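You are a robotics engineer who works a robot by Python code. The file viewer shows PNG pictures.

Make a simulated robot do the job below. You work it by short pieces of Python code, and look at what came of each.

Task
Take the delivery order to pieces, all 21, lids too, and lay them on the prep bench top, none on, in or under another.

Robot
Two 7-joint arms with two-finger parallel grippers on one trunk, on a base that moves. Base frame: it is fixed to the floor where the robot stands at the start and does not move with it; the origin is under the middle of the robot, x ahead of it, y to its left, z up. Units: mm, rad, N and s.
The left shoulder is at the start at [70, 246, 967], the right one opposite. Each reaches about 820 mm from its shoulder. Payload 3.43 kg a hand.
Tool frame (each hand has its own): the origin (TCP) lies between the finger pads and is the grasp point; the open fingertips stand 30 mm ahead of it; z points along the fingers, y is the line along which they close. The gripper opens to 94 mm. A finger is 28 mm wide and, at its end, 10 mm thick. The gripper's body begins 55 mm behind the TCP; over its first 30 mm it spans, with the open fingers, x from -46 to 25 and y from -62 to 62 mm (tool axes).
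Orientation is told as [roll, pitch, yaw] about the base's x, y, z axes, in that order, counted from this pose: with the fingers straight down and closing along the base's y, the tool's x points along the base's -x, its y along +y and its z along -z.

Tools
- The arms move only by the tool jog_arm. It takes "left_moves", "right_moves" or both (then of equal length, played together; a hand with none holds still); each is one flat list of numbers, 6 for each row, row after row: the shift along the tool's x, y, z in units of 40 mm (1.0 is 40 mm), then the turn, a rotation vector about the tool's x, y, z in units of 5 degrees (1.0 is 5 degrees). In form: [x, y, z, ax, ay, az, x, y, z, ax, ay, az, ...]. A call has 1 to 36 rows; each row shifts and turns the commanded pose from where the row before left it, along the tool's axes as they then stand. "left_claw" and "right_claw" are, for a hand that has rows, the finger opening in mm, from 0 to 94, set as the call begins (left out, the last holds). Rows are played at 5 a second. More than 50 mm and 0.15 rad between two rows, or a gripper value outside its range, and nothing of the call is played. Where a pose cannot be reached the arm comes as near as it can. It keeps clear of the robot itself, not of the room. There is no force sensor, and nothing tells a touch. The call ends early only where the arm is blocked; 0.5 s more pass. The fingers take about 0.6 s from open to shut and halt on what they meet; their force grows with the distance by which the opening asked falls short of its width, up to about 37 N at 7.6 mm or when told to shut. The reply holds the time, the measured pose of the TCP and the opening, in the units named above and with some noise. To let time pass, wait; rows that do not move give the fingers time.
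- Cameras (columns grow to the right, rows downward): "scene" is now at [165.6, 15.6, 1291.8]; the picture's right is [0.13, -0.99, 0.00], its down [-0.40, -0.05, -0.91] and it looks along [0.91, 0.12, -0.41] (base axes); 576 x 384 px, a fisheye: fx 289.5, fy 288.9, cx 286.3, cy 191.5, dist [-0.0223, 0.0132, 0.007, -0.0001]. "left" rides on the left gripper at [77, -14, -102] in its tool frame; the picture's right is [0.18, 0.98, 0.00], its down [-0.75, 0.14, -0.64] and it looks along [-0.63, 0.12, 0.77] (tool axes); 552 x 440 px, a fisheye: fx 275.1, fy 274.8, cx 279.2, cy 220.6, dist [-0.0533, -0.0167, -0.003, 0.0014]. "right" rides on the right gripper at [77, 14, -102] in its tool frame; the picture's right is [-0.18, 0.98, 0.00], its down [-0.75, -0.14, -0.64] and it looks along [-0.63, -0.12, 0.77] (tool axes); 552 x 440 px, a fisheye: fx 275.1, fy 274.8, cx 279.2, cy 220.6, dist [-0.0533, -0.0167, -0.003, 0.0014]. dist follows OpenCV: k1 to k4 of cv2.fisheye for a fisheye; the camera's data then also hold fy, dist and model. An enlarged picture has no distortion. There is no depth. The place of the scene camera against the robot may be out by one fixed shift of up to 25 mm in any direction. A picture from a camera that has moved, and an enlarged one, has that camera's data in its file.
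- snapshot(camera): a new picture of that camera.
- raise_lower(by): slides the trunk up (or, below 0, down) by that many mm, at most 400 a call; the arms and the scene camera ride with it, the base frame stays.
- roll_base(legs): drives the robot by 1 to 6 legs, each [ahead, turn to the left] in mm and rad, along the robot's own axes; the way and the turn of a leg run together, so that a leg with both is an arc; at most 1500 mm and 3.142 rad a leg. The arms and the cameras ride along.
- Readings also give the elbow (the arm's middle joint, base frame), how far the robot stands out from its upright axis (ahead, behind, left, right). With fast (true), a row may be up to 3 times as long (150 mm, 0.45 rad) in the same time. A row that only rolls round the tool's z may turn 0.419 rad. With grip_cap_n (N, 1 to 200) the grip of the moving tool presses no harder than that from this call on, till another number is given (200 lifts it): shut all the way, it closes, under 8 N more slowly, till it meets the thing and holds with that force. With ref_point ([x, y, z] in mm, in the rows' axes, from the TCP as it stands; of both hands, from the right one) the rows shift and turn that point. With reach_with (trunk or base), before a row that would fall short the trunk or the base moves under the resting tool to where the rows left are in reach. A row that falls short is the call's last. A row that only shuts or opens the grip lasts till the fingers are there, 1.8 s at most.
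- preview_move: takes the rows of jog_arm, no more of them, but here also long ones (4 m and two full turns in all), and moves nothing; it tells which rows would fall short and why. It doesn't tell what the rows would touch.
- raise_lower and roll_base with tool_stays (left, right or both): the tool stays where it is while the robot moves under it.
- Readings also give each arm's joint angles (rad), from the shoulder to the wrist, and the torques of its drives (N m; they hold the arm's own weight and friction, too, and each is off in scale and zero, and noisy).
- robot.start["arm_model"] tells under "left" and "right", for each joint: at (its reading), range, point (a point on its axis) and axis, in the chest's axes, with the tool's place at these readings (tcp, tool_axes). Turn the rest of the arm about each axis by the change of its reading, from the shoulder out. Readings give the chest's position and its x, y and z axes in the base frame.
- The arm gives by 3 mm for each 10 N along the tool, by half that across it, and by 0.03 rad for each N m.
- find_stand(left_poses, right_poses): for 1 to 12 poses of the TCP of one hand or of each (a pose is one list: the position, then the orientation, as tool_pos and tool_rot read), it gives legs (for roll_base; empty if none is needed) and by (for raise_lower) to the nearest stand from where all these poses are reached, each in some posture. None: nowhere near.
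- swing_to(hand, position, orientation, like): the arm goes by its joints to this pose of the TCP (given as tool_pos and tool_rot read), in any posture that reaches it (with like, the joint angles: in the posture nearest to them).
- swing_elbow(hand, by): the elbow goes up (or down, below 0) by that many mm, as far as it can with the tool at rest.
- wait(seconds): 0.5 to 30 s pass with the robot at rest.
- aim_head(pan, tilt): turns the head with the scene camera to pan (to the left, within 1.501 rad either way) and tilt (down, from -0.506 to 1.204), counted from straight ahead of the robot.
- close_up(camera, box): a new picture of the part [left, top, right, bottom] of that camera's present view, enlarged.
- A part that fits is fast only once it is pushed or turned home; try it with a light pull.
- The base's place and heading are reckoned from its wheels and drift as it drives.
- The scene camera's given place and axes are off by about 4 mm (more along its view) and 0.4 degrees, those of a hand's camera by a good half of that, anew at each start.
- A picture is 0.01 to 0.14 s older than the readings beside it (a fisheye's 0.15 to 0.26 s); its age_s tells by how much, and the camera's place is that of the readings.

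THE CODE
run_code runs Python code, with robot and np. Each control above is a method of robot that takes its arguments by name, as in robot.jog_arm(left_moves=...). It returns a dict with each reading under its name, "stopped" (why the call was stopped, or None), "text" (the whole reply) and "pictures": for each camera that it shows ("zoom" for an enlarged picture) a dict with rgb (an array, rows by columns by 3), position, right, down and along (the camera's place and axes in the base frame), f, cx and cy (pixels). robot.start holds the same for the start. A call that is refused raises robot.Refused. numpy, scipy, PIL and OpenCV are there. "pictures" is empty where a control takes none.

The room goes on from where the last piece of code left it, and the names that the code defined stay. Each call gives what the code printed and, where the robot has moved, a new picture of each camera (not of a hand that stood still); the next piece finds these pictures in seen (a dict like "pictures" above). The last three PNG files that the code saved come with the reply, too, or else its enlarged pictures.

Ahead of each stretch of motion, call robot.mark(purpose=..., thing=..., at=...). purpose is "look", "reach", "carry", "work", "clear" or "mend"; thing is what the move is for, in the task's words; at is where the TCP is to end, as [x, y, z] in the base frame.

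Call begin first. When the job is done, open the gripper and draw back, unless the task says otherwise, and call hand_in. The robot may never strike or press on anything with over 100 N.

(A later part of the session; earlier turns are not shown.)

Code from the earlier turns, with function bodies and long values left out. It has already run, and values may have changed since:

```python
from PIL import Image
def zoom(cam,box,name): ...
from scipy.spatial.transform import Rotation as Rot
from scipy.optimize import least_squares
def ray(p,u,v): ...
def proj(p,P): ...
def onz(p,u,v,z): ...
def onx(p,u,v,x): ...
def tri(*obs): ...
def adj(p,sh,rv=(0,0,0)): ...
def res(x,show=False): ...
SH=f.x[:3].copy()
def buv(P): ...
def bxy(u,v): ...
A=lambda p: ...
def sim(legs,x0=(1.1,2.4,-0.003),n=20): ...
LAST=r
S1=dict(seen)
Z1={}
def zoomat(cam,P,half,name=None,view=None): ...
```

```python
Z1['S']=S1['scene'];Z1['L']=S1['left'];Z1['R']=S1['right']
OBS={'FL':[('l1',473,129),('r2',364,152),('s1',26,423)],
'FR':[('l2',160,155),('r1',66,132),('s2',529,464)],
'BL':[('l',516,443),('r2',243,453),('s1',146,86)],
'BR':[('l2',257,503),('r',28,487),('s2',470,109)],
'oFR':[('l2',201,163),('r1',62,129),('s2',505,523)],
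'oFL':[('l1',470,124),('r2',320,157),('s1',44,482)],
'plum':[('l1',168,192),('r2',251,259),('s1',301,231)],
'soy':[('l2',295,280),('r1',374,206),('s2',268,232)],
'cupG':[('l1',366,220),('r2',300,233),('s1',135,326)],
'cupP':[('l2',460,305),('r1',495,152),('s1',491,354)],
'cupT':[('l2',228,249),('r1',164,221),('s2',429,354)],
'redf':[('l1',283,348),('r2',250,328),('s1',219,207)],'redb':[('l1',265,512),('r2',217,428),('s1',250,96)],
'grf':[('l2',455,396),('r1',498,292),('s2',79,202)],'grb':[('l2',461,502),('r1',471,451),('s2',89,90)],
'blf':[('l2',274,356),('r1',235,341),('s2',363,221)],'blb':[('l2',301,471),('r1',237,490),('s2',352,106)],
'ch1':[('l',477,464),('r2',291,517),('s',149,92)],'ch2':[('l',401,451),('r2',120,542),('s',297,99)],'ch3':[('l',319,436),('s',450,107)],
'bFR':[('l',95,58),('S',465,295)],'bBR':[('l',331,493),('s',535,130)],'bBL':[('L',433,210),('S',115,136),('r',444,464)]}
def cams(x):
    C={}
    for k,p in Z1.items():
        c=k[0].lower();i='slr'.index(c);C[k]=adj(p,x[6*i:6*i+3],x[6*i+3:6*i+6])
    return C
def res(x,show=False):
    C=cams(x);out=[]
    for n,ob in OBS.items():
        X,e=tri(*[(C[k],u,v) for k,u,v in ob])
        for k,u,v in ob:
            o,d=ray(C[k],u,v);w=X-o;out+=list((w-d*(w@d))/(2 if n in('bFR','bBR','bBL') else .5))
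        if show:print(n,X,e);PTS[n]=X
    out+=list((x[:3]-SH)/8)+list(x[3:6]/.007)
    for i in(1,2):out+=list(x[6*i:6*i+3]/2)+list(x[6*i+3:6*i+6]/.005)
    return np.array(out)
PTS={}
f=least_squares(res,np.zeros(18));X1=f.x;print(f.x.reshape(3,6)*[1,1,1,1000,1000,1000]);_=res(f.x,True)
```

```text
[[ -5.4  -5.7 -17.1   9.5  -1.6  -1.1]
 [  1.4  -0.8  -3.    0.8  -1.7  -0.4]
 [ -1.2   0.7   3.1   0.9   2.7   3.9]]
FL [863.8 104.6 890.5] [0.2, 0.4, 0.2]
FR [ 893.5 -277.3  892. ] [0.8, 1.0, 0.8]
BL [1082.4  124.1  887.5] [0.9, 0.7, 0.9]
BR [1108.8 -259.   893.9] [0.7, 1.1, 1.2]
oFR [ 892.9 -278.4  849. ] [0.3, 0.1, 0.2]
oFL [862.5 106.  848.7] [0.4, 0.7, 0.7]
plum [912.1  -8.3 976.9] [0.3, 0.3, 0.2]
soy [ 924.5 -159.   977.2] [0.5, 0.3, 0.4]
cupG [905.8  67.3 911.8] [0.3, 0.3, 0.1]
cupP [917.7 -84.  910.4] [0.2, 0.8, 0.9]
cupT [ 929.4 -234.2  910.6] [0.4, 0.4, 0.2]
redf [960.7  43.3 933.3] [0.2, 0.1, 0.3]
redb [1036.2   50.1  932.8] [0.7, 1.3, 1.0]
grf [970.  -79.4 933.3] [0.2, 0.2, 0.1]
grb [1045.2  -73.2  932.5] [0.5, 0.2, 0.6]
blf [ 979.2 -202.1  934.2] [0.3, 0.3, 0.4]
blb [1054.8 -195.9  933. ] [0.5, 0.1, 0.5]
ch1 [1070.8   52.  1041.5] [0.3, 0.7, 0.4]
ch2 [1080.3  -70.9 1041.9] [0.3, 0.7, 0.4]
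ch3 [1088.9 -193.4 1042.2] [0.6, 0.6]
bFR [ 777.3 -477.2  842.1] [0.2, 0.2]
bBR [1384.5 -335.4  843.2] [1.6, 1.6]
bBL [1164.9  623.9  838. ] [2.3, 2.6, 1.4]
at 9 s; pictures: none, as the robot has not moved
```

```python
O=np.array([667.5,2.5]);TH=0.226;YC=0.078;ZB=845.
R0=np.diag([-1.,1,-1])
def RR(yaw=YC,tilt=0,roll=0): return Rot.from_euler('xyz',[roll,-tilt,yaw]).as_matrix()@R0
def Rread(rpy): return Rot.from_euler('xyz',rpy).as_matrix()@R0
def rpy(R): return Rot.from_matrix(R@R0).as_euler('xyz')
def meas(h): return np.array(LAST[h+'_tool_pos'],float),Rread(LAST[h+'_tool_rot'])
CMD={h:(meas(h)[0],RR(0.0875)) for h in('left','right')}
def ADJ(p): return adj(p,X1[:3],X1[3:6])
def plan(start,wps,acc=16.,wmax=0.13):
    # wps: (pos,R or None,speed mm/row,blend mm)
    P=[np.array(start[0],float)];Q=[start[1]];V=[];B=[0]
    for w in wps:
        P.append(np.array(w[0],float));Q.append(Q[-1] if w[1] is None else w[1]);V.append(w[2]);B.append(w[3] if len(w)>3 else 0)
    n=len(V);B[-1]=0
    Ls=[max(np.linalg.norm(P[i+1]-P[i]),Rot.from_matrix(Q[i].T@Q[i+1]).magnitude()*45/wmax,1e-6) for i in range(n)]
    def seg(i,t):
        return P[i]+t*(P[i+1]-P[i]),Rot.from_matrix(Q[i])*Rot.from_rotvec(t*Rot.from_matrix(Q[i].T@Q[i+1]).as_rotvec())
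    def mix(a,b,t): return a[0]+t*(b[0]-a[0]),a[1]*Rot.from_rotvec(t*(a[1].inv()*b[1]).as_rotvec())
    D=[];Vs=[]
    fr=lambda i,b:min(b/max(np.linalg.norm(P[i+1]-P[i]),1e-6),0.5 if 0<i<n-1 else 0.9) if b>0 else 0
    for i in range(n):
        a=fr(i,B[i]);b=1-fr(i,B[i+1])
        for t in np.linspace(a,b,max(2,int(Ls[i]*(b-a)/2)),endpoint=(i==n-1)): D.append(seg(i,t));Vs.append(V[i])
        if i<n-1 and B[i+1]>0:
            s0,s1,s2=seg(i,b),seg(i,1),seg(i+1,fr(i+1,B[i+1]))
            for t in np.linspace(0,1,30,endpoint=False): D.append(mix(mix(s0,s1,t),mix(s1,s2,t),t));Vs.append(min(40,max(V[i],V[i+1])))
    ds=np.array([max(np.linalg.norm(D[i+1][0]-D[i][0]),(D[i][1].inv()*D[i+1][1]).magnitude()*45/wmax,1e-6) for i in range(len(D)-1)])
    v=np.array(Vs,float);v[0]=v[-1]=min(4,v[-1])
    for i in range(1,len(v)):v[i]=min(v[i],np.sqrt(v[i-1]**2+2*acc*ds[i-1]))
    for i in range(len(v)-2,-1,-1):v[i]=min(v[i],np.sqrt(v[i+1]**2+2*acc*ds[i]))
    T=np.r_[0,np.cumsum(ds/((v[1:]+v[:-1])/2))];N=int(np.ceil(T[-1]));out=[]
    for t in np.linspace(0,T[-1],N+1)[1:]:
        i=min(np.searchsorted(T,t)-1,len(D)-2);p,q=mix(D[i],D[i+1],(t-T[i])/(T[i+1]-T[i]));out.append((p,q.as_matrix()))
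    return out
def torows(start,poses):
    p,R=start;rows=[]
    for q,S in poses:
        rows+=list(R.T@(q-p)/40)+list(Rot.from_matrix(R.T@S).as_rotvec()/np.radians(5));p,R=q,S
    return [float(x) for x in rows]
def report(h):
    p,R=meas(h);c=CMD[h]
    print(h,'t',LAST['time_s'],'pos',p,'rot',LAST[h+'_tool_rot'],'err',p-c[0],np.round(Rot.from_matrix(R@c[1].T).as_rotvec()*1000),'gap',LAST[h+'_finger_gap'],'elbow uv',buv(LAST[h+'_elbow']).round(),LAST[h+'_elbow'][2],'chest z',LAST['chest position'][2],'stopped',LAST['stopped'])
    print('   q',LAST[h+'_joint angles'],'tau',LAST[h+'_joint torques'])
def prev(h,wps,start=None):
    poses=plan(CMD[h],wps)
    if len(poses)>36: poses=[poses[int(i)] for i in np.linspace(0,len(poses)-1,36)]
    r=robot.preview_move(**{h+'_moves':torows(CMD[h],poses)});print(len(poses),r['text']);return r
def go(h,wps,claw=None,cap=None,lead=0,**kw):
    global LAST
    poses=[CMD[h]]*lead+plan(CMD[h],wps,**kw)
    while poses:
        ch,poses=poses[:36],poses[36:]
        a={h+'_moves':torows(CMD[h],ch)}
        if claw is not None:a[h+'_claw']=claw
        if cap is not None:a['grip_cap_n']=cap
        LAST=robot.jog_arm(**a);CMD[h]=ch[-1]
        if LAST['stopped']:
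            report(h);print(LAST['text']);CMD[h]=meas(h);raise RuntimeError('stopped')
    report(h);return LAST
def grip(h,claw,cap=None,n=1):
    global LAST
    a={h+'_moves':[0.]*6*n,h+'_claw':claw}
    if cap is not None:a['grip_cap_n']=cap
    LAST=robot.jog_arm(**a);report(h);return LAST
def P3(xy,z): return np.array([xy[0],xy[1],z],float)
def up(h,dz): return CMD[h][0]+[0,0,dz]
soy=PTS['soy'][:2]
w=[(P3(soy,1090),RR(),45,50),(P3(soy,1025),RR(),30)]
_=prev('right',w);print(_.keys())
```

```text
10 every row is in reach
dict_keys(['stopped', 'text', 'every row is in reach', 'pictures'])
at 9 s; pictures: scene
```

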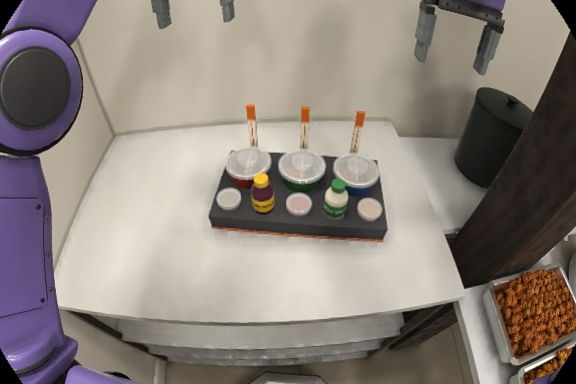

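```python
robot.mark(purpose="reach",thing="soy milk bottle",at=[924.5,-159,945])
go('right',w,claw=66)
print(LAST['text'])
```

```text
right t 11.5 pos [ 926.7 -160.  1027.1] rot [-0.005, 0.002, 0.079] err [ 2.2 -1.   2.1] [-5.  2.  1.] gap 66.2 elbow uv [ -82. -302.] 1342.0 chest z 1117.4 stopped None
   q [2.597, -0.182, 0.363, 1.482, 0.314, -1.29, 0.794] tau [11.64, 6.85, 0.21, -9.62, -0.12, 0.06, -0.03]
time_s: 11.5
left_tool_pos: [939.1, 81.3, 1307.6]
left_tool_rot: [-0.002, -0.001, 0.088]
left_finger_gap: 94.1
left_joint angles: [2.456, -0.037, 0.3, 0.435, 1.011, -2.747, 1.368]
left_joint torques: [16.89, -0.18, -0.05, -6.93, 0.11, 0.21, 0.0]
left_elbow: [654.4, 101.0, 1323.2]
right_tool_pos: [926.7, -160.0, 1027.1]
right_tool_rot: [-0.005, 0.002, 0.079]
right_finger_gap: 66.2
right_joint angles: [2.597, -0.182, 0.363, 1.482, 0.314, -1.29, 0.794]
right_joint torques: [11.64, 6.85, 0.21, -9.62, -0.12, 0.06, -0.03]
right_elbow: [655.2, -309.7, 1342.0]
right joints allow a turn about the tool's z of: [0.524, -5.236]
trunk travel left (down, up): [-697.0, 143.0]
robot x, y, heading: [397.6, -148.3, 0.09]
stands out: [611.0, 272.0, 309.0, 310.0]
chest position: [398.8, -148.1, 1117.4]
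chest axes: [[0.9962, 0.0875, -0.0002], [-0.0875, 0.9962, 0.0], [0.0002, 0.0, 1.0]]
head pan, tilt: [0.098, 0.848]
at 11 s; pictures: scene, right
```

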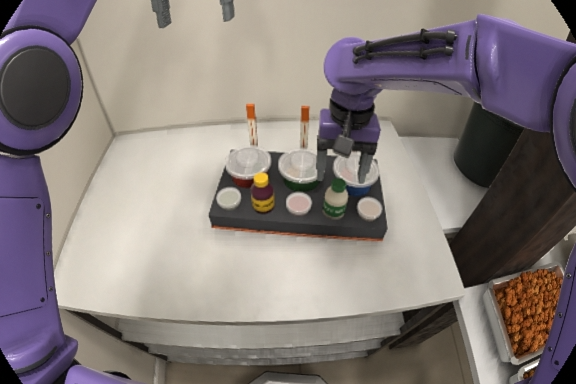

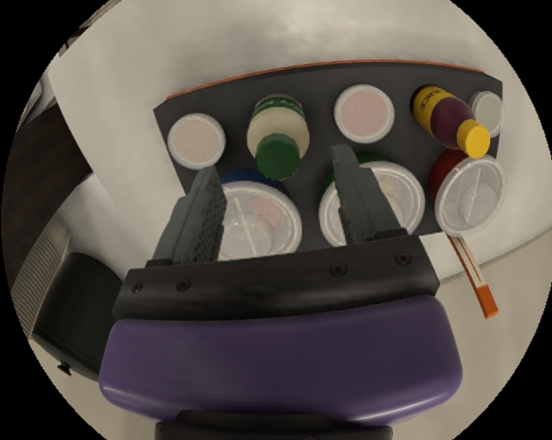

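```python
from PIL import ImageDraw
def circ(c,r,z=None,n=48):
    t=np.linspace(0,2*np.pi,n+1);z=c[2] if z is None else z
    return np.stack([c[0]+r*np.cos(t),c[1]+r*np.sin(t),np.full(n+1,z)],1)
def overlay(p,curves,name,scale=1):
    im=Image.fromarray(p['rgb']);im=im.resize((int(im.width*scale),int(im.height*scale)),Image.BICUBIC);d=ImageDraw.Draw(im)
    for c in curves:
        uv=(proj(p,c)+.5)*scale-.5
        if len(uv)==1: u,v=uv[0];d.line([u-5,v,u+5,v],fill=(255,0,255));d.line([u,v-5,u,v+5],fill=(255,0,255))
        else:
            for u,v in uv:d.ellipse([u-.8,v-.8,u+.8,v+.8],fill=(255,0,255))
    im.save(name)
Z2={}
Z2['a']=zoom('right',[145,70,325,250],'a.png')
Z2['b']=zoom('right',[320,50,510,240],'b.png')
cur=[circ(PTS['cupT'],27.3),circ(PTS['cupP'],27.3),circ(PTS['soy'],14),circ(PTS['plum'],14)]+[PTS[k] for k in('FL','FR','oFL','oFR','blf','redf','redb')]
overlay(Z2['a'],cur,'a.png',1.5);overlay(Z2['b'],cur,'b.png',1.5)
```

```text
at 11 s; pictures: a.png, b.png
```

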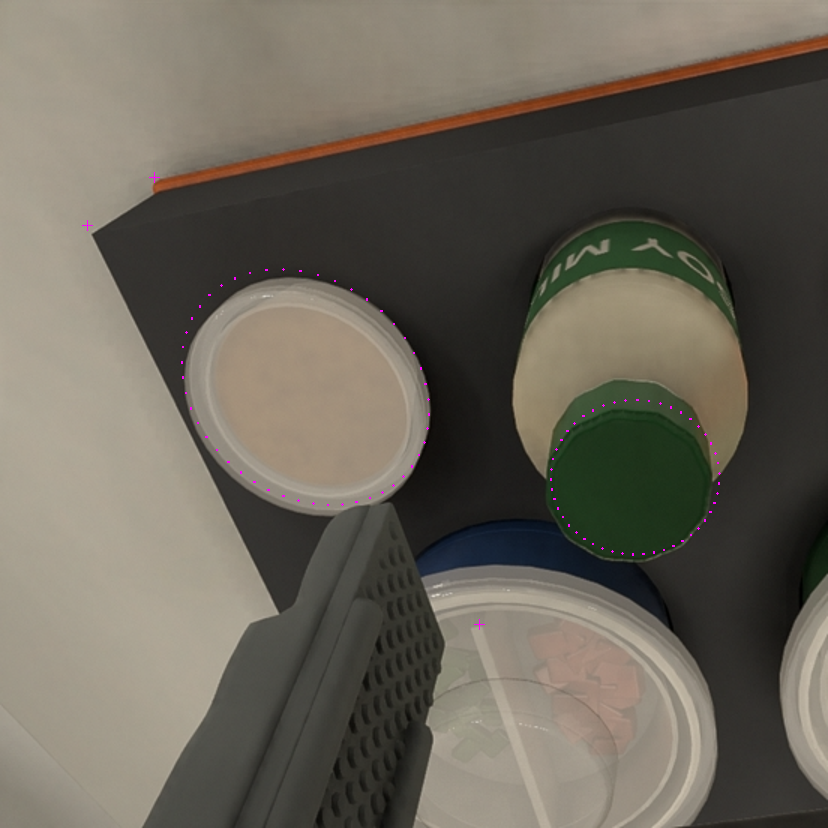

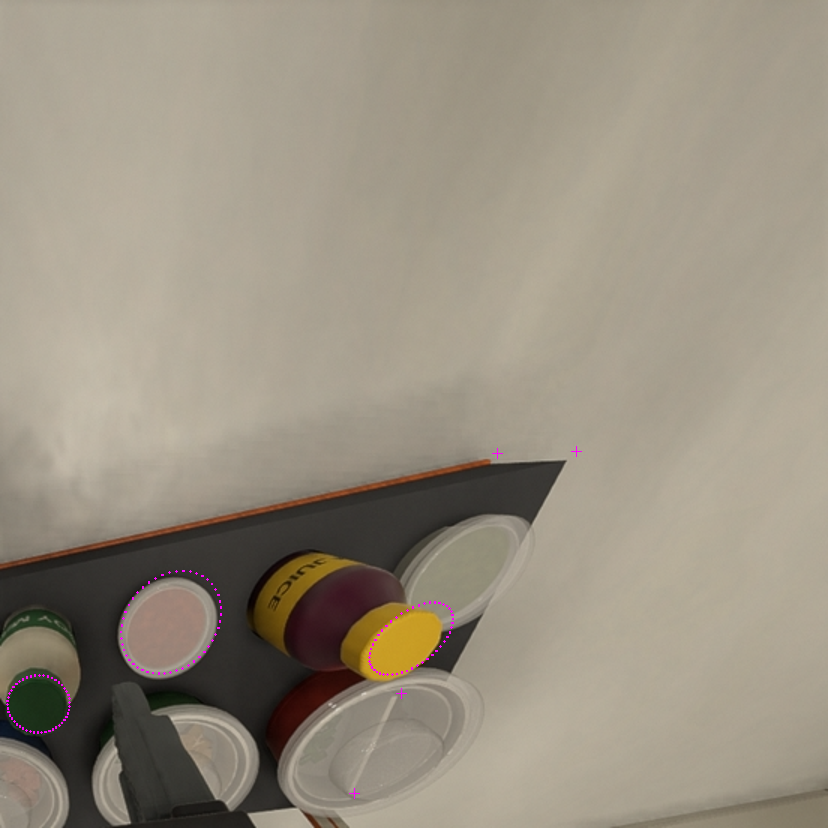

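```python
IM={k:(k[0].lower(),0,p) for k,p in Z1.items()}   # name:(camera, station, picture)
IM['2a']=('r',1,Z2['a']);IM['2b']=('r',1,Z2['b'])
def addobs(k,d,s=1):
    for n,(u,v) in d.items(): OBS.setdefault(n,[]).append((k,(u+.5)/s-.5,(v+.5)/s-.5))
addobs('2a',dict(FR=(93,234),oFR=(155,187),cupT=(307,397),soy=(629,485),blf=(478,629)),1.5)
addobs('2b',dict(FL=(566,461),oFL=(490,461),cupP=(170,627),plum=(407,641),redf=(397,697),redb=(350,795)),1.5)
def cadj(p,x):
    M=np.stack([p['right'],p['down'],p['along']],1);return adj(p,M@x[:3],M@x[3:6])
def BA(show=True):
    global CAL
    st=sorted({(c,s) for c,s,p in IM.values()})
    def cams(x): return {k:cadj(p,x[6*'slr'.index(c):][:6]+x[18+6*st.index((c,s)):][:6]) for k,(c,s,p) in IM.items()}
    def res(x,fin=False):
        C=cams(x);out=[];Q={}
        for n,ob in OBS.items():
            if len(ob)<2:continue
            X,e=tri(*[(C[k],u,v) for k,u,v in ob]);Q[n]=X
            for k,u,v in ob:
                o,d=ray(C[k],u,v);w=X-o;out+=list((w-d*(w@d))/(3 if n in('bFR','bBR','bBL') else .6))
            if fin:
                PTS[n]=X
                if show:print(n,X,e)
        for g in(['FL','FR','BL','BR'],['oFL','oFR'],['plum','soy'],['cupG','cupP','cupT'],['redf','redb','grf','grb','blf','blb'],['ch1','ch2','ch3']):
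            z=np.array([Q[n][2] for n in g]);out+=list((z-z.mean())/.7)
        M=np.stack([Z1['s'][k] for k in('right','down','along')],1)
        out+=list((M@x[:3]-SH)/8)+list(x[3:6]/.007)
        for i in(1,2):out+=list(x[6*i:6*i+3]/[1.5,1.5,2.5])+list(x[6*i+3:6*i+6]/.004)
        out+=list((x[18:].reshape(-1,6)/[.5,.5,.5,.0015,.0015,.0015]).ravel())
        return np.array(out)
    f=least_squares(res,np.zeros(18+6*len(st)),x_scale=np.tile([1,1,1,.003,.003,.003],3+len(st)));res(f.x,True)
    CAL={c:f.x[6*i:6*i+6] for i,c in enumerate(['scene','left','right'])}
    print(f.x.reshape(-1,6)*[1,1,1,1000,1000,1000])
BA()
def ADJ(p): return cadj(p,CAL['scene'])
def C_(cam,p): return cadj(p,CAL[cam])
```

```text
FL [863.4 105.3 893.6] [0.3, 0.4, 0.3, 0.5]
FR [ 893.  -275.1  893.8] [0.5, 1.2, 0.6, 0.6]
BL [1080.5  124.4  891.6] [0.9, 0.7, 0.9]
BR [1107.1 -256.8  896.1] [0.6, 1.0, 1.1]
oFR [ 892.3 -276.1  851.4] [0.5, 0.0, 0.2, 0.7]
oFL [862.  106.6 852.2] [0.4, 0.7, 0.6, 0.3]
plum [910.9  -7.3 979.4] [0.8, 0.1, 0.5, 1.1]
soy [ 923.7 -157.8  978.9] [0.4, 0.5, 0.4, 0.6]
cupG [905.  68. 915.] [0.4, 0.4, 0.1]
cupP [916.5 -82.4 913. ] [0.2, 1.1, 0.9, 1.1]
cupT [ 928.4 -232.2  912.5] [0.2, 0.5, 0.4, 0.6]
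redf [959.7  44.  936.4] [0.2, 0.1, 0.3, 0.3]
redb [1034.9   50.7  935.6] [0.7, 1.4, 0.9, 0.4]
grf [968.9 -78.1 935.6] [0.2, 0.2, 0.1]
grb [1043.9  -71.9  935. ] [0.4, 0.2, 0.5]
blf [ 978.3 -200.3  936.2] [0.4, 0.3, 0.5, 0.3]
blb [1053.4 -194.1  935.1] [0.4, 0.1, 0.5]
ch1 [1069.3   52.4 1044. ] [0.3, 0.7, 0.5]
ch2 [1079.   -69.9 1043.8] [0.4, 0.7, 0.5]
ch3 [1087.8 -192.1 1043.5] [0.7, 0.7]
bFR [ 776.8 -473.4  844.5] [0.6, 0.6]
bBR [1380.4 -332.3  846.4] [1.3, 1.3]
bBL [1161.1  618.8  845.8] [3.1, 3.4, 1.8]
[[ 4.8 16.4  8.9  5.6 -8.2  8.8]
 [-0.9 -0.6  2.7 -0.8  0.8  1.6]
 [ 0.8  0.4 -3.3  3.2  5.4 -0.3]
 [-0.1 -0.1  0.1 -0.1  0.1  0.2]
 [ 0.1 -0.1 -0.3 -0.2  0.8 -0.2]
 [-0.   0.1  0.2  0.6 -0.1  0.2]
 [-0.   0.   0.   0.3 -0.4  0.4]]
at 11 s; pictures: none, as the robot has not moved
```

```python
def sync(h): CMD[h]=(meas(h)[0],CMD[h][1])
sync('right');soy=np.array([924,-158.])
go('right',[(P3(soy,1005),None,25,10),(P3(soy,947),None,22)])
grip('right',0,cap=20)
```

```text
right t 12.9 pos [ 924.2 -157.   945.8] rot [-0.005, 0.002, 0.079] err [ 0.2  1.  -1.2] [-5.  2.  1.] gap 66.2 elbow uv [ -57. -291.] 1318.2 chest z 1117.4 stopped None
   q [2.475, -0.232, 0.333, 1.539, 0.244, -1.063, 0.723] tau [11.69, 5.52, -0.1, -8.56, -0.16, 0.09, -0.03]
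right t 14.2 pos [ 924.  -157.4  946. ] rot [-0.005, 0.001, 0.079] err [ 0.   0.6 -1. ] [-5.  1.  1.] gap 45.5 elbow uv [ -56. -290.] 1320.2 chest z 1117.4 stopped None
   q [2.478, -0.232, 0.333, 1.541, 0.244, -1.061, 0.723] tau [11.35, 5.56, -0.04, -9.17, 0.0, -0.01, 0.0]
at 14 s; pictures: scene, right
```

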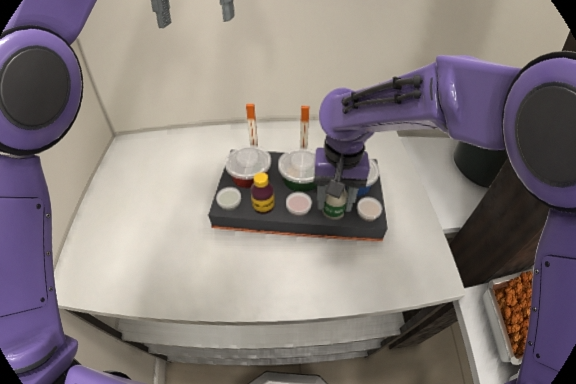

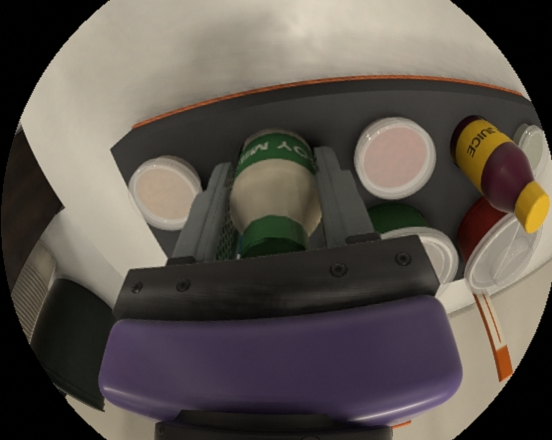

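```python
robot.mark(purpose="carry",thing="soy milk bottle",at=[*bxy(300,-425),940])
go('right',[(up('right',45),None,14,10),(up('right',85),None,25)])
p=zoomat('scene',[924,-158,960],45,'a.png')
```

```text
right t 15.8 pos [ 923.3 -156.6 1031.3] rot [-0.005, 0.002, 0.079] err [-0.7  1.4 -0.7] [-5.  2.  1.] gap 45.5 elbow uv [ -84. -300.] 1345.5 chest z 1117.4 stopped None
   q [2.611, -0.187, 0.37, 1.485, 0.323, -1.299, 0.801] tau [11.58, 7.5, -0.03, -10.91, -0.02, -0.02, 0.03]
at 16 s; pictures: scene, right, a.png
```

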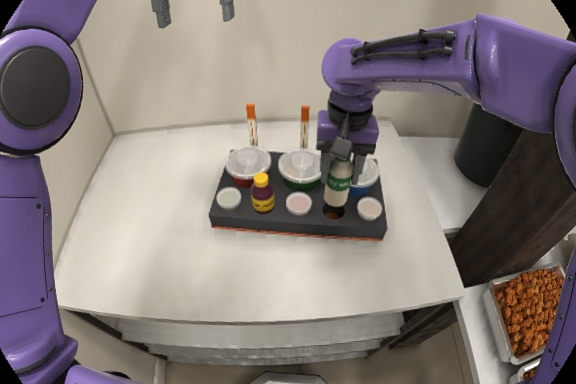

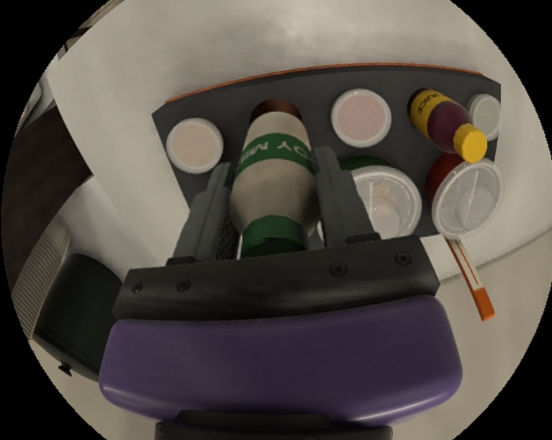

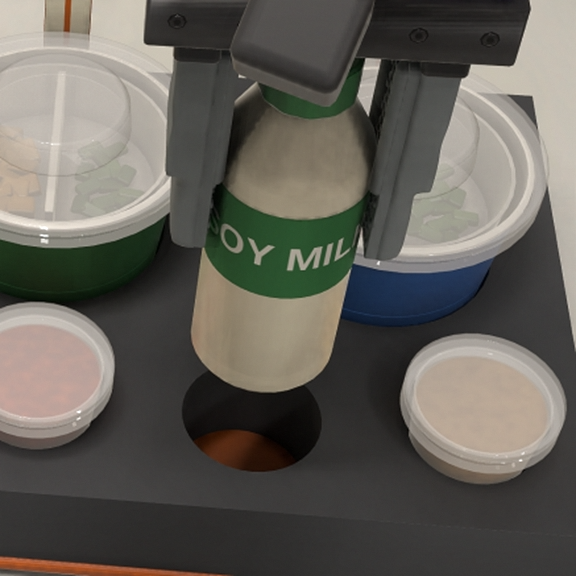

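```python
q=ADJ(p)
cur=[circ([923.5,-157.3,z],22.7) for z in (939,)]+[circ([924,-158,894],24.5),circ([924,-158,854],24.5),circ(PTS['cupT'],27.3),circ(PTS['cupP'],27.3)]
overlay(q,cur,'a.png',1.5)
spot=bxy(285,-425);print(spot)
w=[(P3(spot+[-40,20],1031),None,40,60),(P3(spot,990),None,30,20),(P3(spot,950),None,20,5),(P3(spot,940),None,7)]
_=prev('right',w)
```

```text
[1040.5 -347.8]
11 every row is in reach
at 16 s; pictures: scene, a.png
```

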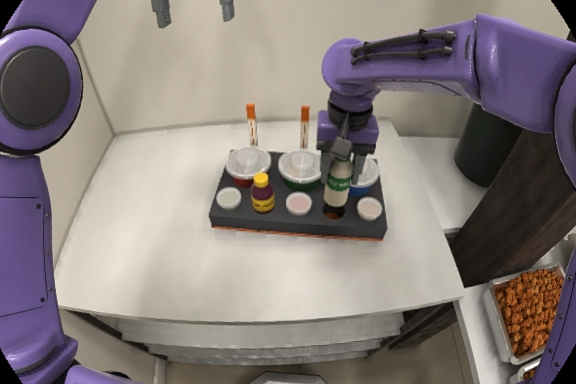

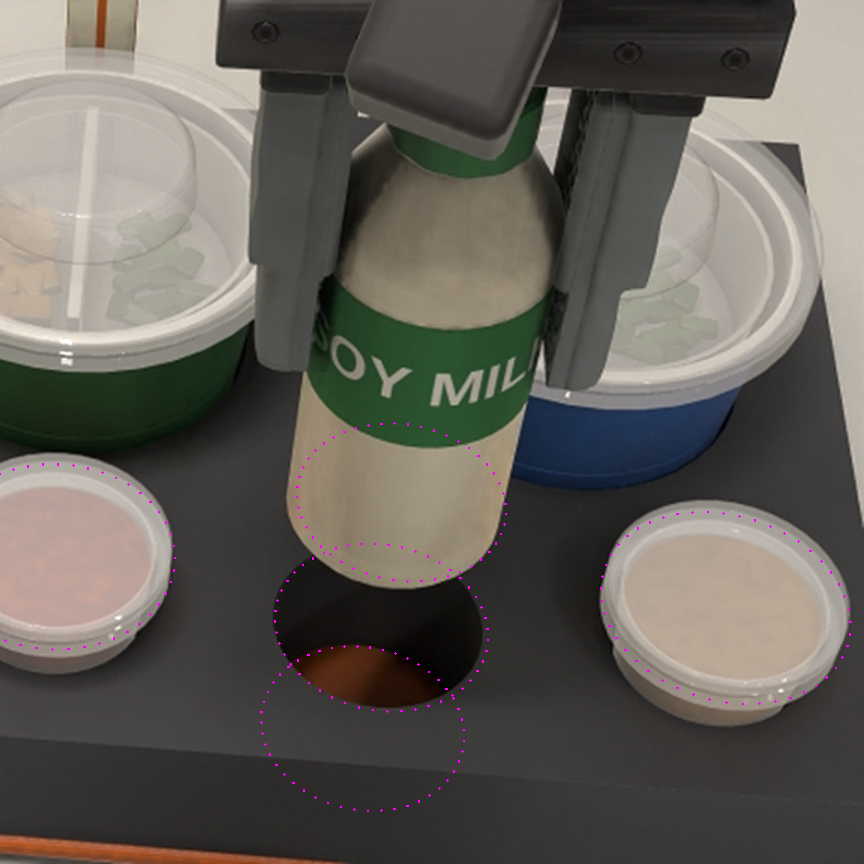

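```python
spot=bxy(300,-425)
robot.mark(purpose="carry",thing="soy milk bottle",at=[*spot,940])
w=[(P3([950,-290],1055),None,40,70),(P3(spot,1020),None,35,30),(P3(spot,952),None,25,4),(P3(spot,940),None,6)]
go('right',w)
p=zoomat('scene',[*spot,880],45,'a.png')
overlay(ADJ(p),[circ([*spot,848],22.7)],'a.png',1.5)
```

```text
right t 18.6 pos [1054.2 -345.   939. ] rot [-0.001, 0.002, 0.078] err [-0.9 -0.5 -1. ] [-1.  2.  0.] gap 45.5 elbow uv [ -12. -400.] 1256.4 chest z 1117.4 stopped None
   q [2.173, 0.098, 0.126, 1.087, 0.182, -1.295, 0.443] tau [15.78, -2.0, 0.54, -9.97, -0.14, 0.09, -0.04]
at 19 s; pictures: scene, right, a.png
```

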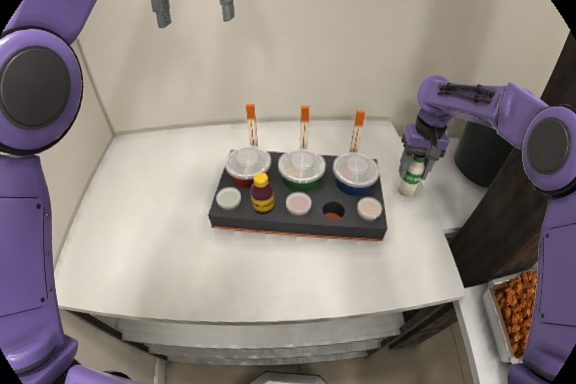

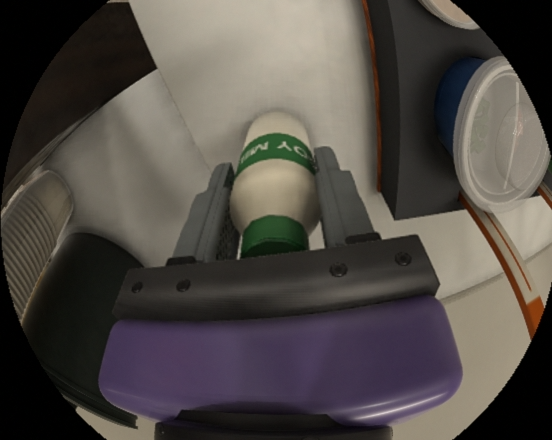

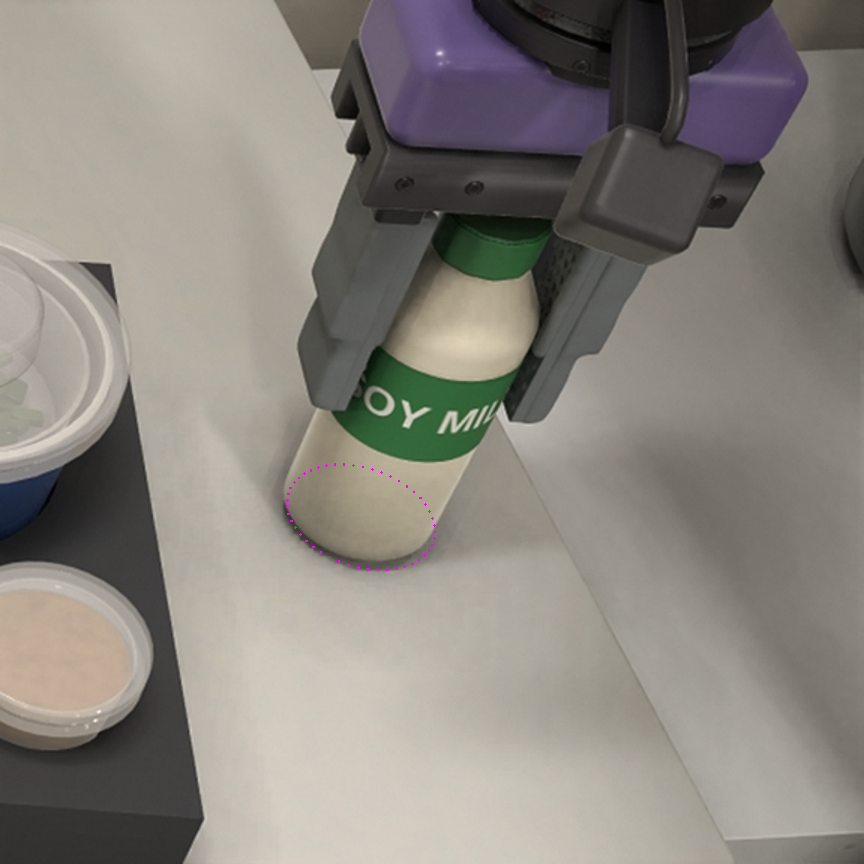

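```python
b0=zoom('right',[230,95,330,195],'a.png')
robot.mark(purpose="clear",thing="soy milk bottle",at=[*spot,1020])
grip('right',70)
b1=zoom('right',[230,95,330,195],'b.png')
cT=PTS['cupT'][:2]
robot.mark(purpose="reach",thing="lid of the tan sauce cup",at=[*cT,938])
go('right',[(up('right',95),None,35,25),(P3(cT,1025),None,45,50),(P3(cT,968),None,30)])
p=zoomat('right',PTS['cupT'],70)
overlay(C_('right',p),[circ(PTS['cupT'],27.3,915),circ(PTS['cupT'],27.3,906)],'c.png',1.5)
```

```text
right t 19.2 pos [1052.6 -344.5  938.3] rot [-0.003, 0.002, 0.08] err [-2.5 -0.  -1.7] [-3.  2.  2.] gap 69.5 elbow uv [ -12. -400.] 1256.4 chest z 1117.5 stopped None
   q [2.175, 0.098, 0.126, 1.093, 0.182, -1.292, 0.443] tau [15.16, -0.66, 0.64, -9.34, -0.08, 0.02, 0.02]
right t 21.7 pos [ 925.9 -232.8  966.4] rot [-0.003, 0.004, 0.08] err [-2.5 -0.6 -1.6] [-3.  4.  2.] gap 69.5 elbow uv [ -75. -336.] 1343.2 chest z 1118.3 stopped None
   q [2.557, -0.073, 0.265, 1.665, 0.173, -1.052, 0.621] tau [11.24, 3.9, 0.11, -9.13, -0.15, 0.07, -0.04]
at 22 s; pictures: scene, right, a.png, b.png, c.png
```

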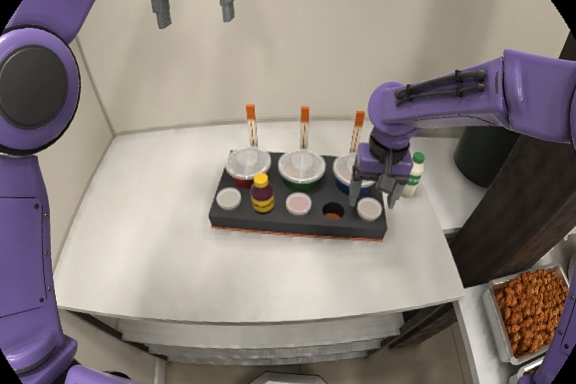

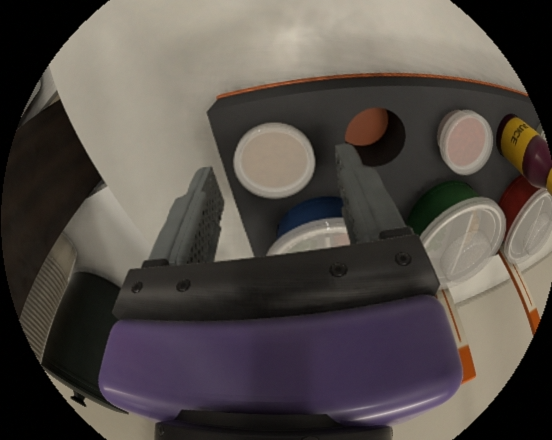

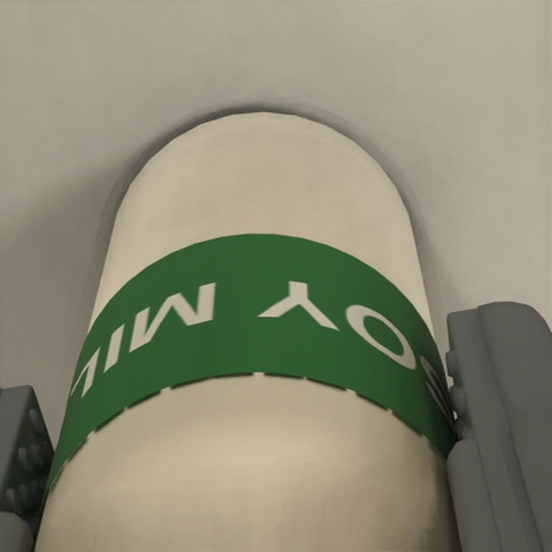

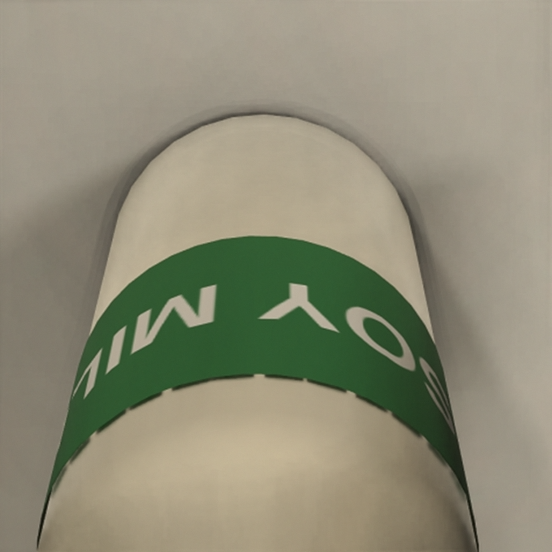

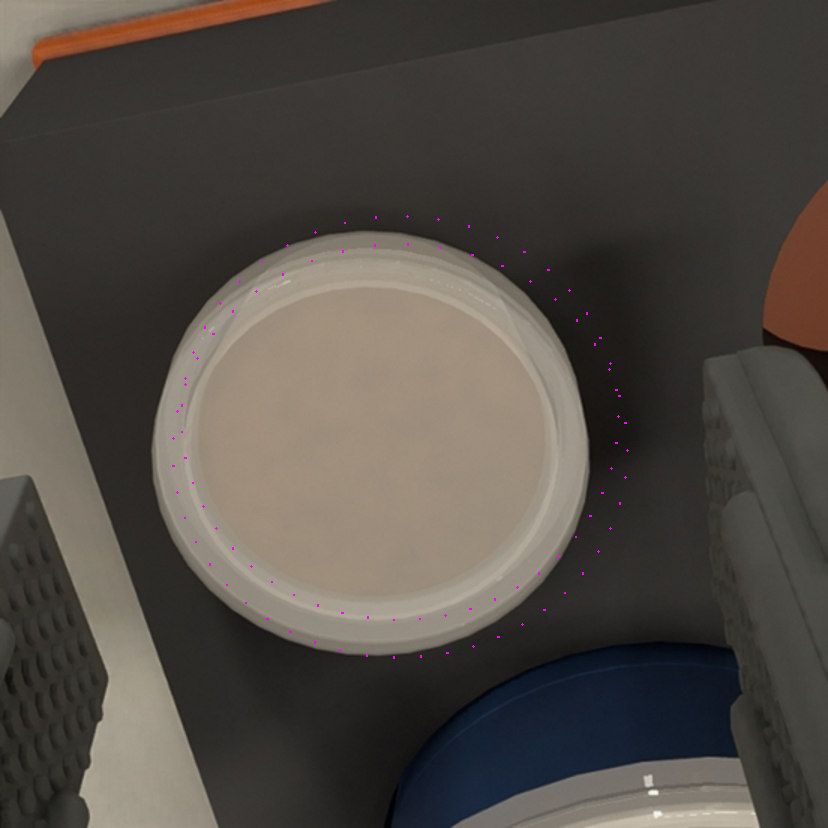

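```python
r=robot.snapshot(camera='right');print(r['text'],r['pictures']['right']['position'],p['position'])
p=zoomat('right',PTS['cupT'],70);print(p['position'])
overlay(C_('right',p),[circ(PTS['cupT'],27.3,915),circ(PTS['cupT'],27.3,906)],'c.png',1.5)
```

```text
taken [ 848.  -225.6 1069.1] [ 848.  -225.6 1069.1]
[ 848.  -225.6 1069.1]
at 22 s; pictures: c.png
```

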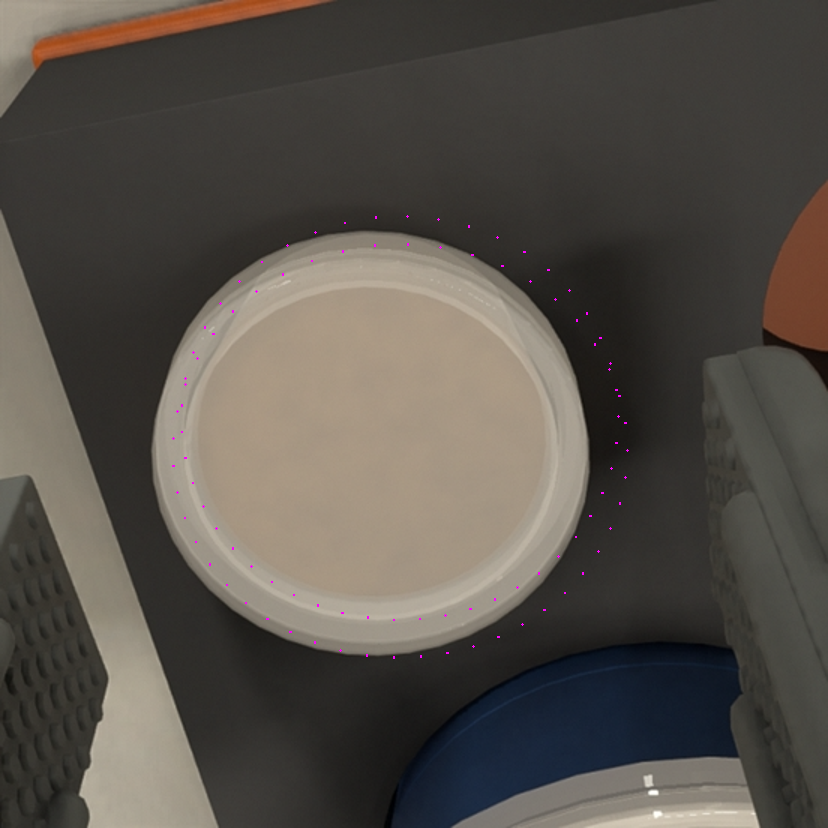

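```python
def toolpts(h,pts,pose=None):
    p,R=pose or meas(h);return [p+R@np.array(q,float) for q in pts]
p=zoom('right',[170,80,410,290],'a.png')
g=LAST['right_finger_gap']/2
fp=toolpts('right',[(x,s*g,30) for x in(-12,12) for s in(1,-1)])
cur=[circ(PTS['cupT'],27.3,915),circ(PTS['cupP'],27.3,915),circ([924,-158,894],24.5),PTS['FR'],PTS['oFR']]+fp
overlay(C_('right',p),cur,'a.png',1.8)
overlay(C_('right',b0),[circ([1054.2,-345,848],22.7),circ([1054.2,-345,895],22.7),circ([1054.2,-345,925],22.7)],'b.png',1.2)
p=zoomat('scene',[928,-232,940],45)
overlay(ADJ(p),cur,'c.png',1.5)
```

```text
at 22 s; pictures: a.png, b.png, c.png
```

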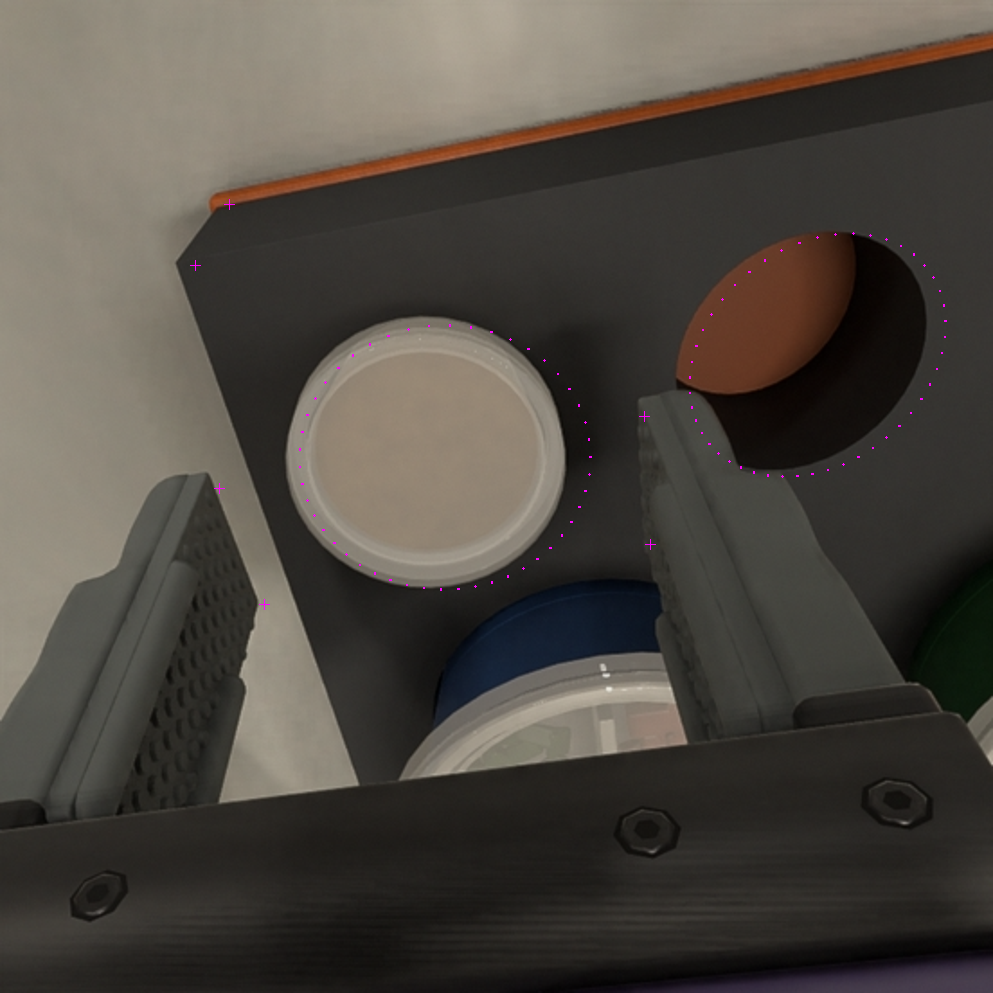

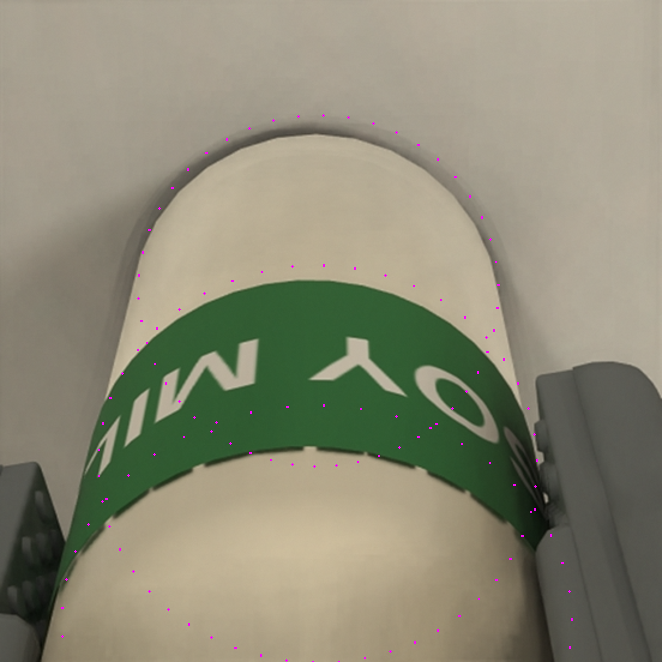

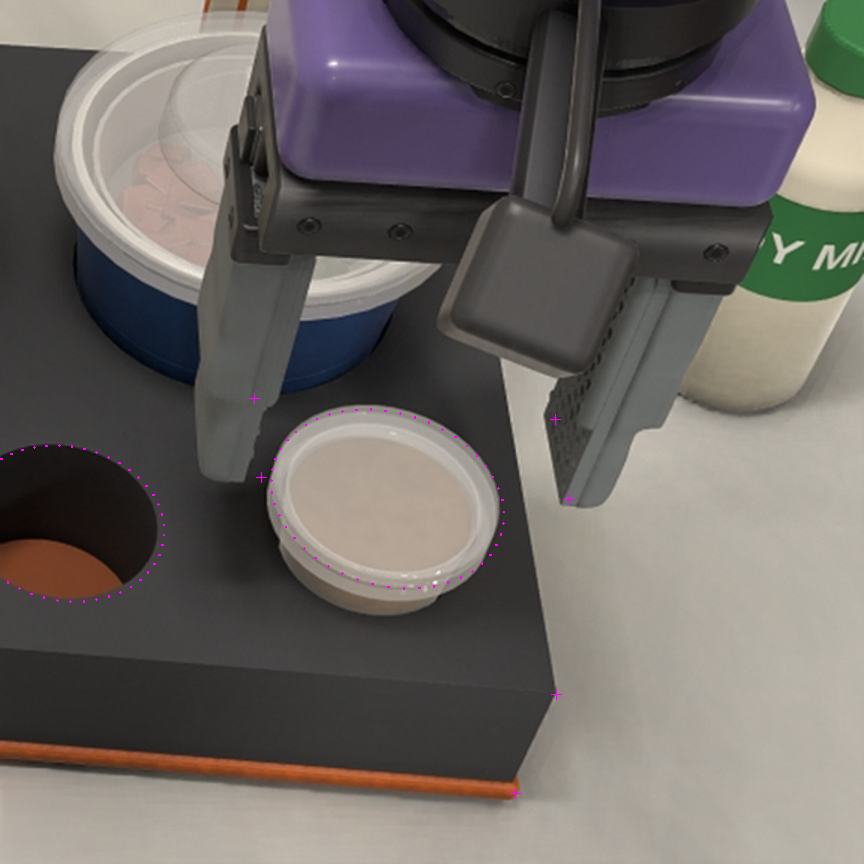

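```python
CAL['right'][0]+=1.1
sync('right');c=np.array([929.3,-234.4])
go('right',[(P3(c,950),None,15,5),(P3(c,936),None,12)])
grip('right',0,cap=15)
p=zoomat('scene',[928,-232,915],35,'a.png')
p=zoom('right',[200,100,360,260],'b.png')
```

```text
right t 22.9 pos [ 930.3 -233.7  936.4] rot [-0.001, 0.002, 0.08] err [1.  0.7 0.4] [-1.  2.  2.] gap 69.5 elbow uv [ -60. -336.] 1331.3 chest z 1118.3 stopped None
   q [2.491, -0.086, 0.25, 1.662, 0.147, -0.974, 0.593] tau [11.53, 2.52, 0.26, -8.12, -0.15, 0.09, 0.01]
right t 24.2 pos [ 930.6 -233.7  936.5] rot [-0.003, 0.004, 0.08] err [1.3 0.7 0.5] [-3.  4.  2.] gap 52.6 elbow uv [ -60. -334.] 1328.6 chest z 1118.3 stopped None
   q [2.491, -0.086, 0.25, 1.66, 0.147, -0.977, 0.593] tau [11.64, 3.13, 0.35, -8.72, -0.1, 0.0, -0.01]
at 24 s; pictures: scene, right, a.png, b.png
```

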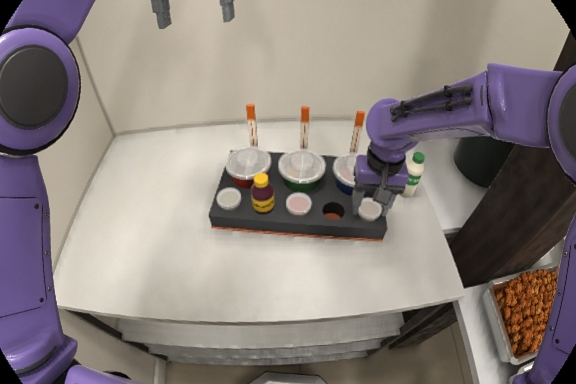

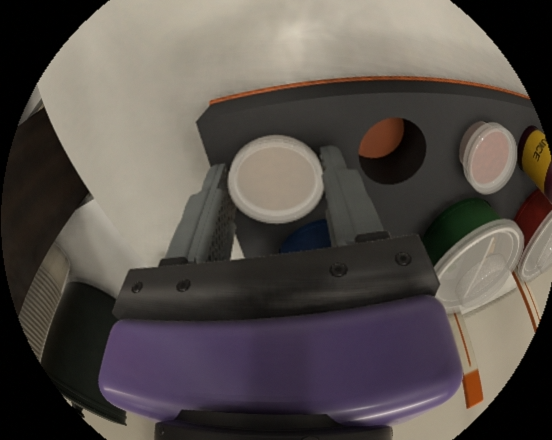

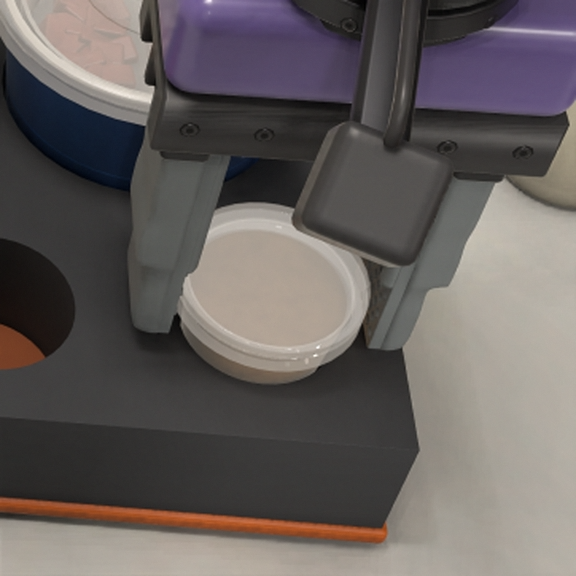

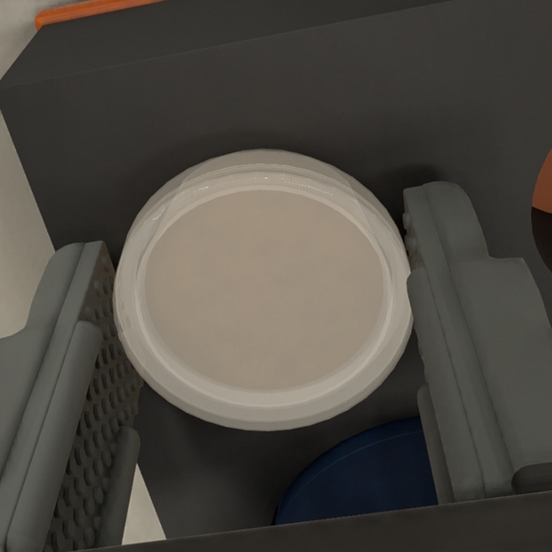

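```python
robot.mark(purpose="carry",thing="lid of the tan sauce cup",at=[*bxy(45,-190),878])
go('right',[(up('right',22),None,5)])
p=zoomat('scene',[928,-232,915],35,'a.png')
p=zoom('right',[200,100,360,260],'b.png')
```

```text
right t 25.6 pos [ 930.5 -232.8  958.3] rot [-0.003, 0.004, 0.08] err [1.2 1.6 0.3] [-3.  4.  2.] gap 52.4 elbow uv [ -72. -337.] 1334.9 chest z 1118.3 stopped None
   q [2.532, -0.077, 0.258, 1.653, 0.168, -1.037, 0.611] tau [12.06, 2.58, 0.42, -9.26, -0.04, -0.02, 0.04]
at 26 s; pictures: scene, right, a.png, b.png
```

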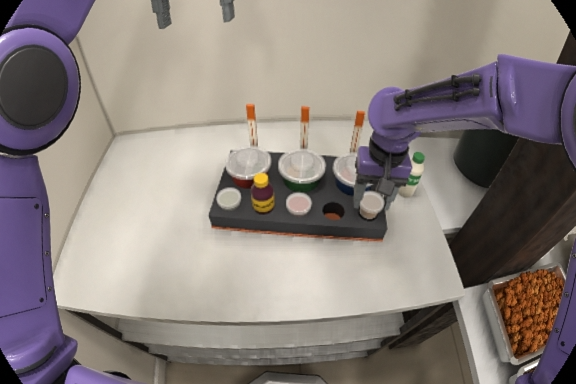

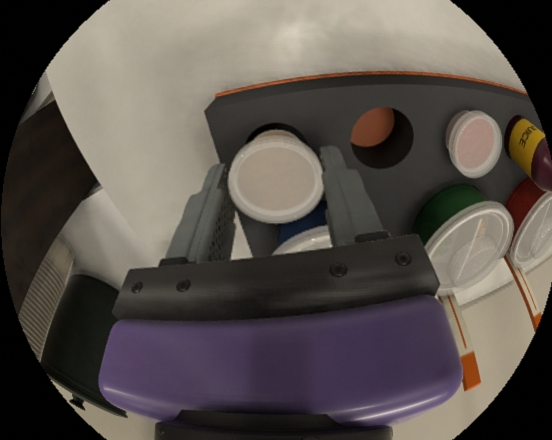

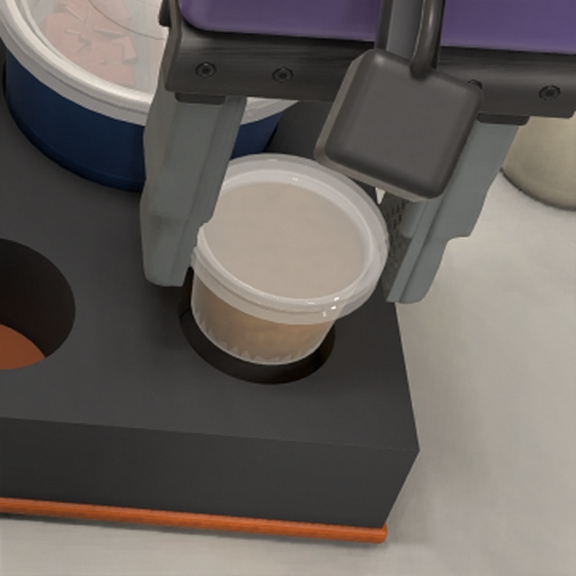

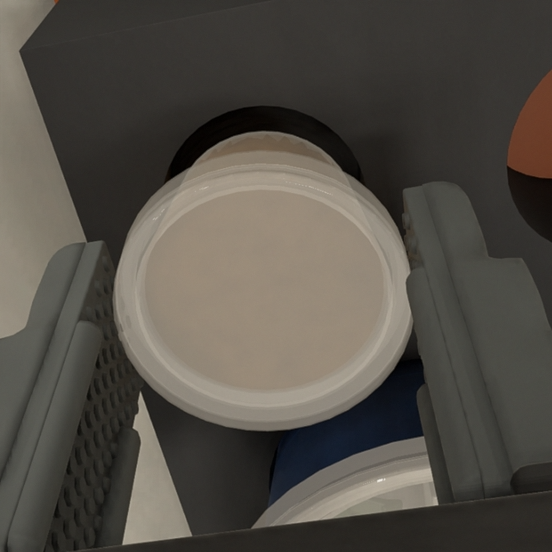

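```python
pr=C_('right',zoom('right',[215,110,335,230],'b.png'))
ps=ADJ(zoomat('scene',[930,-233,925],22,'a.png'))
c=[930.0,-232.8]
cur=[circ(c,26.6,936),circ(c,26.6,928),circ(c,19,901)]
overlay(ps,cur,'a.png',1.6);overlay(pr,cur,'b.png',1.6)
pl=C_('left',zoomat('left',[930,-233,925],25));overlay(pl,cur,'c.png',1.6)
```

```text
at 26 s; pictures: a.png, b.png, c.png
```

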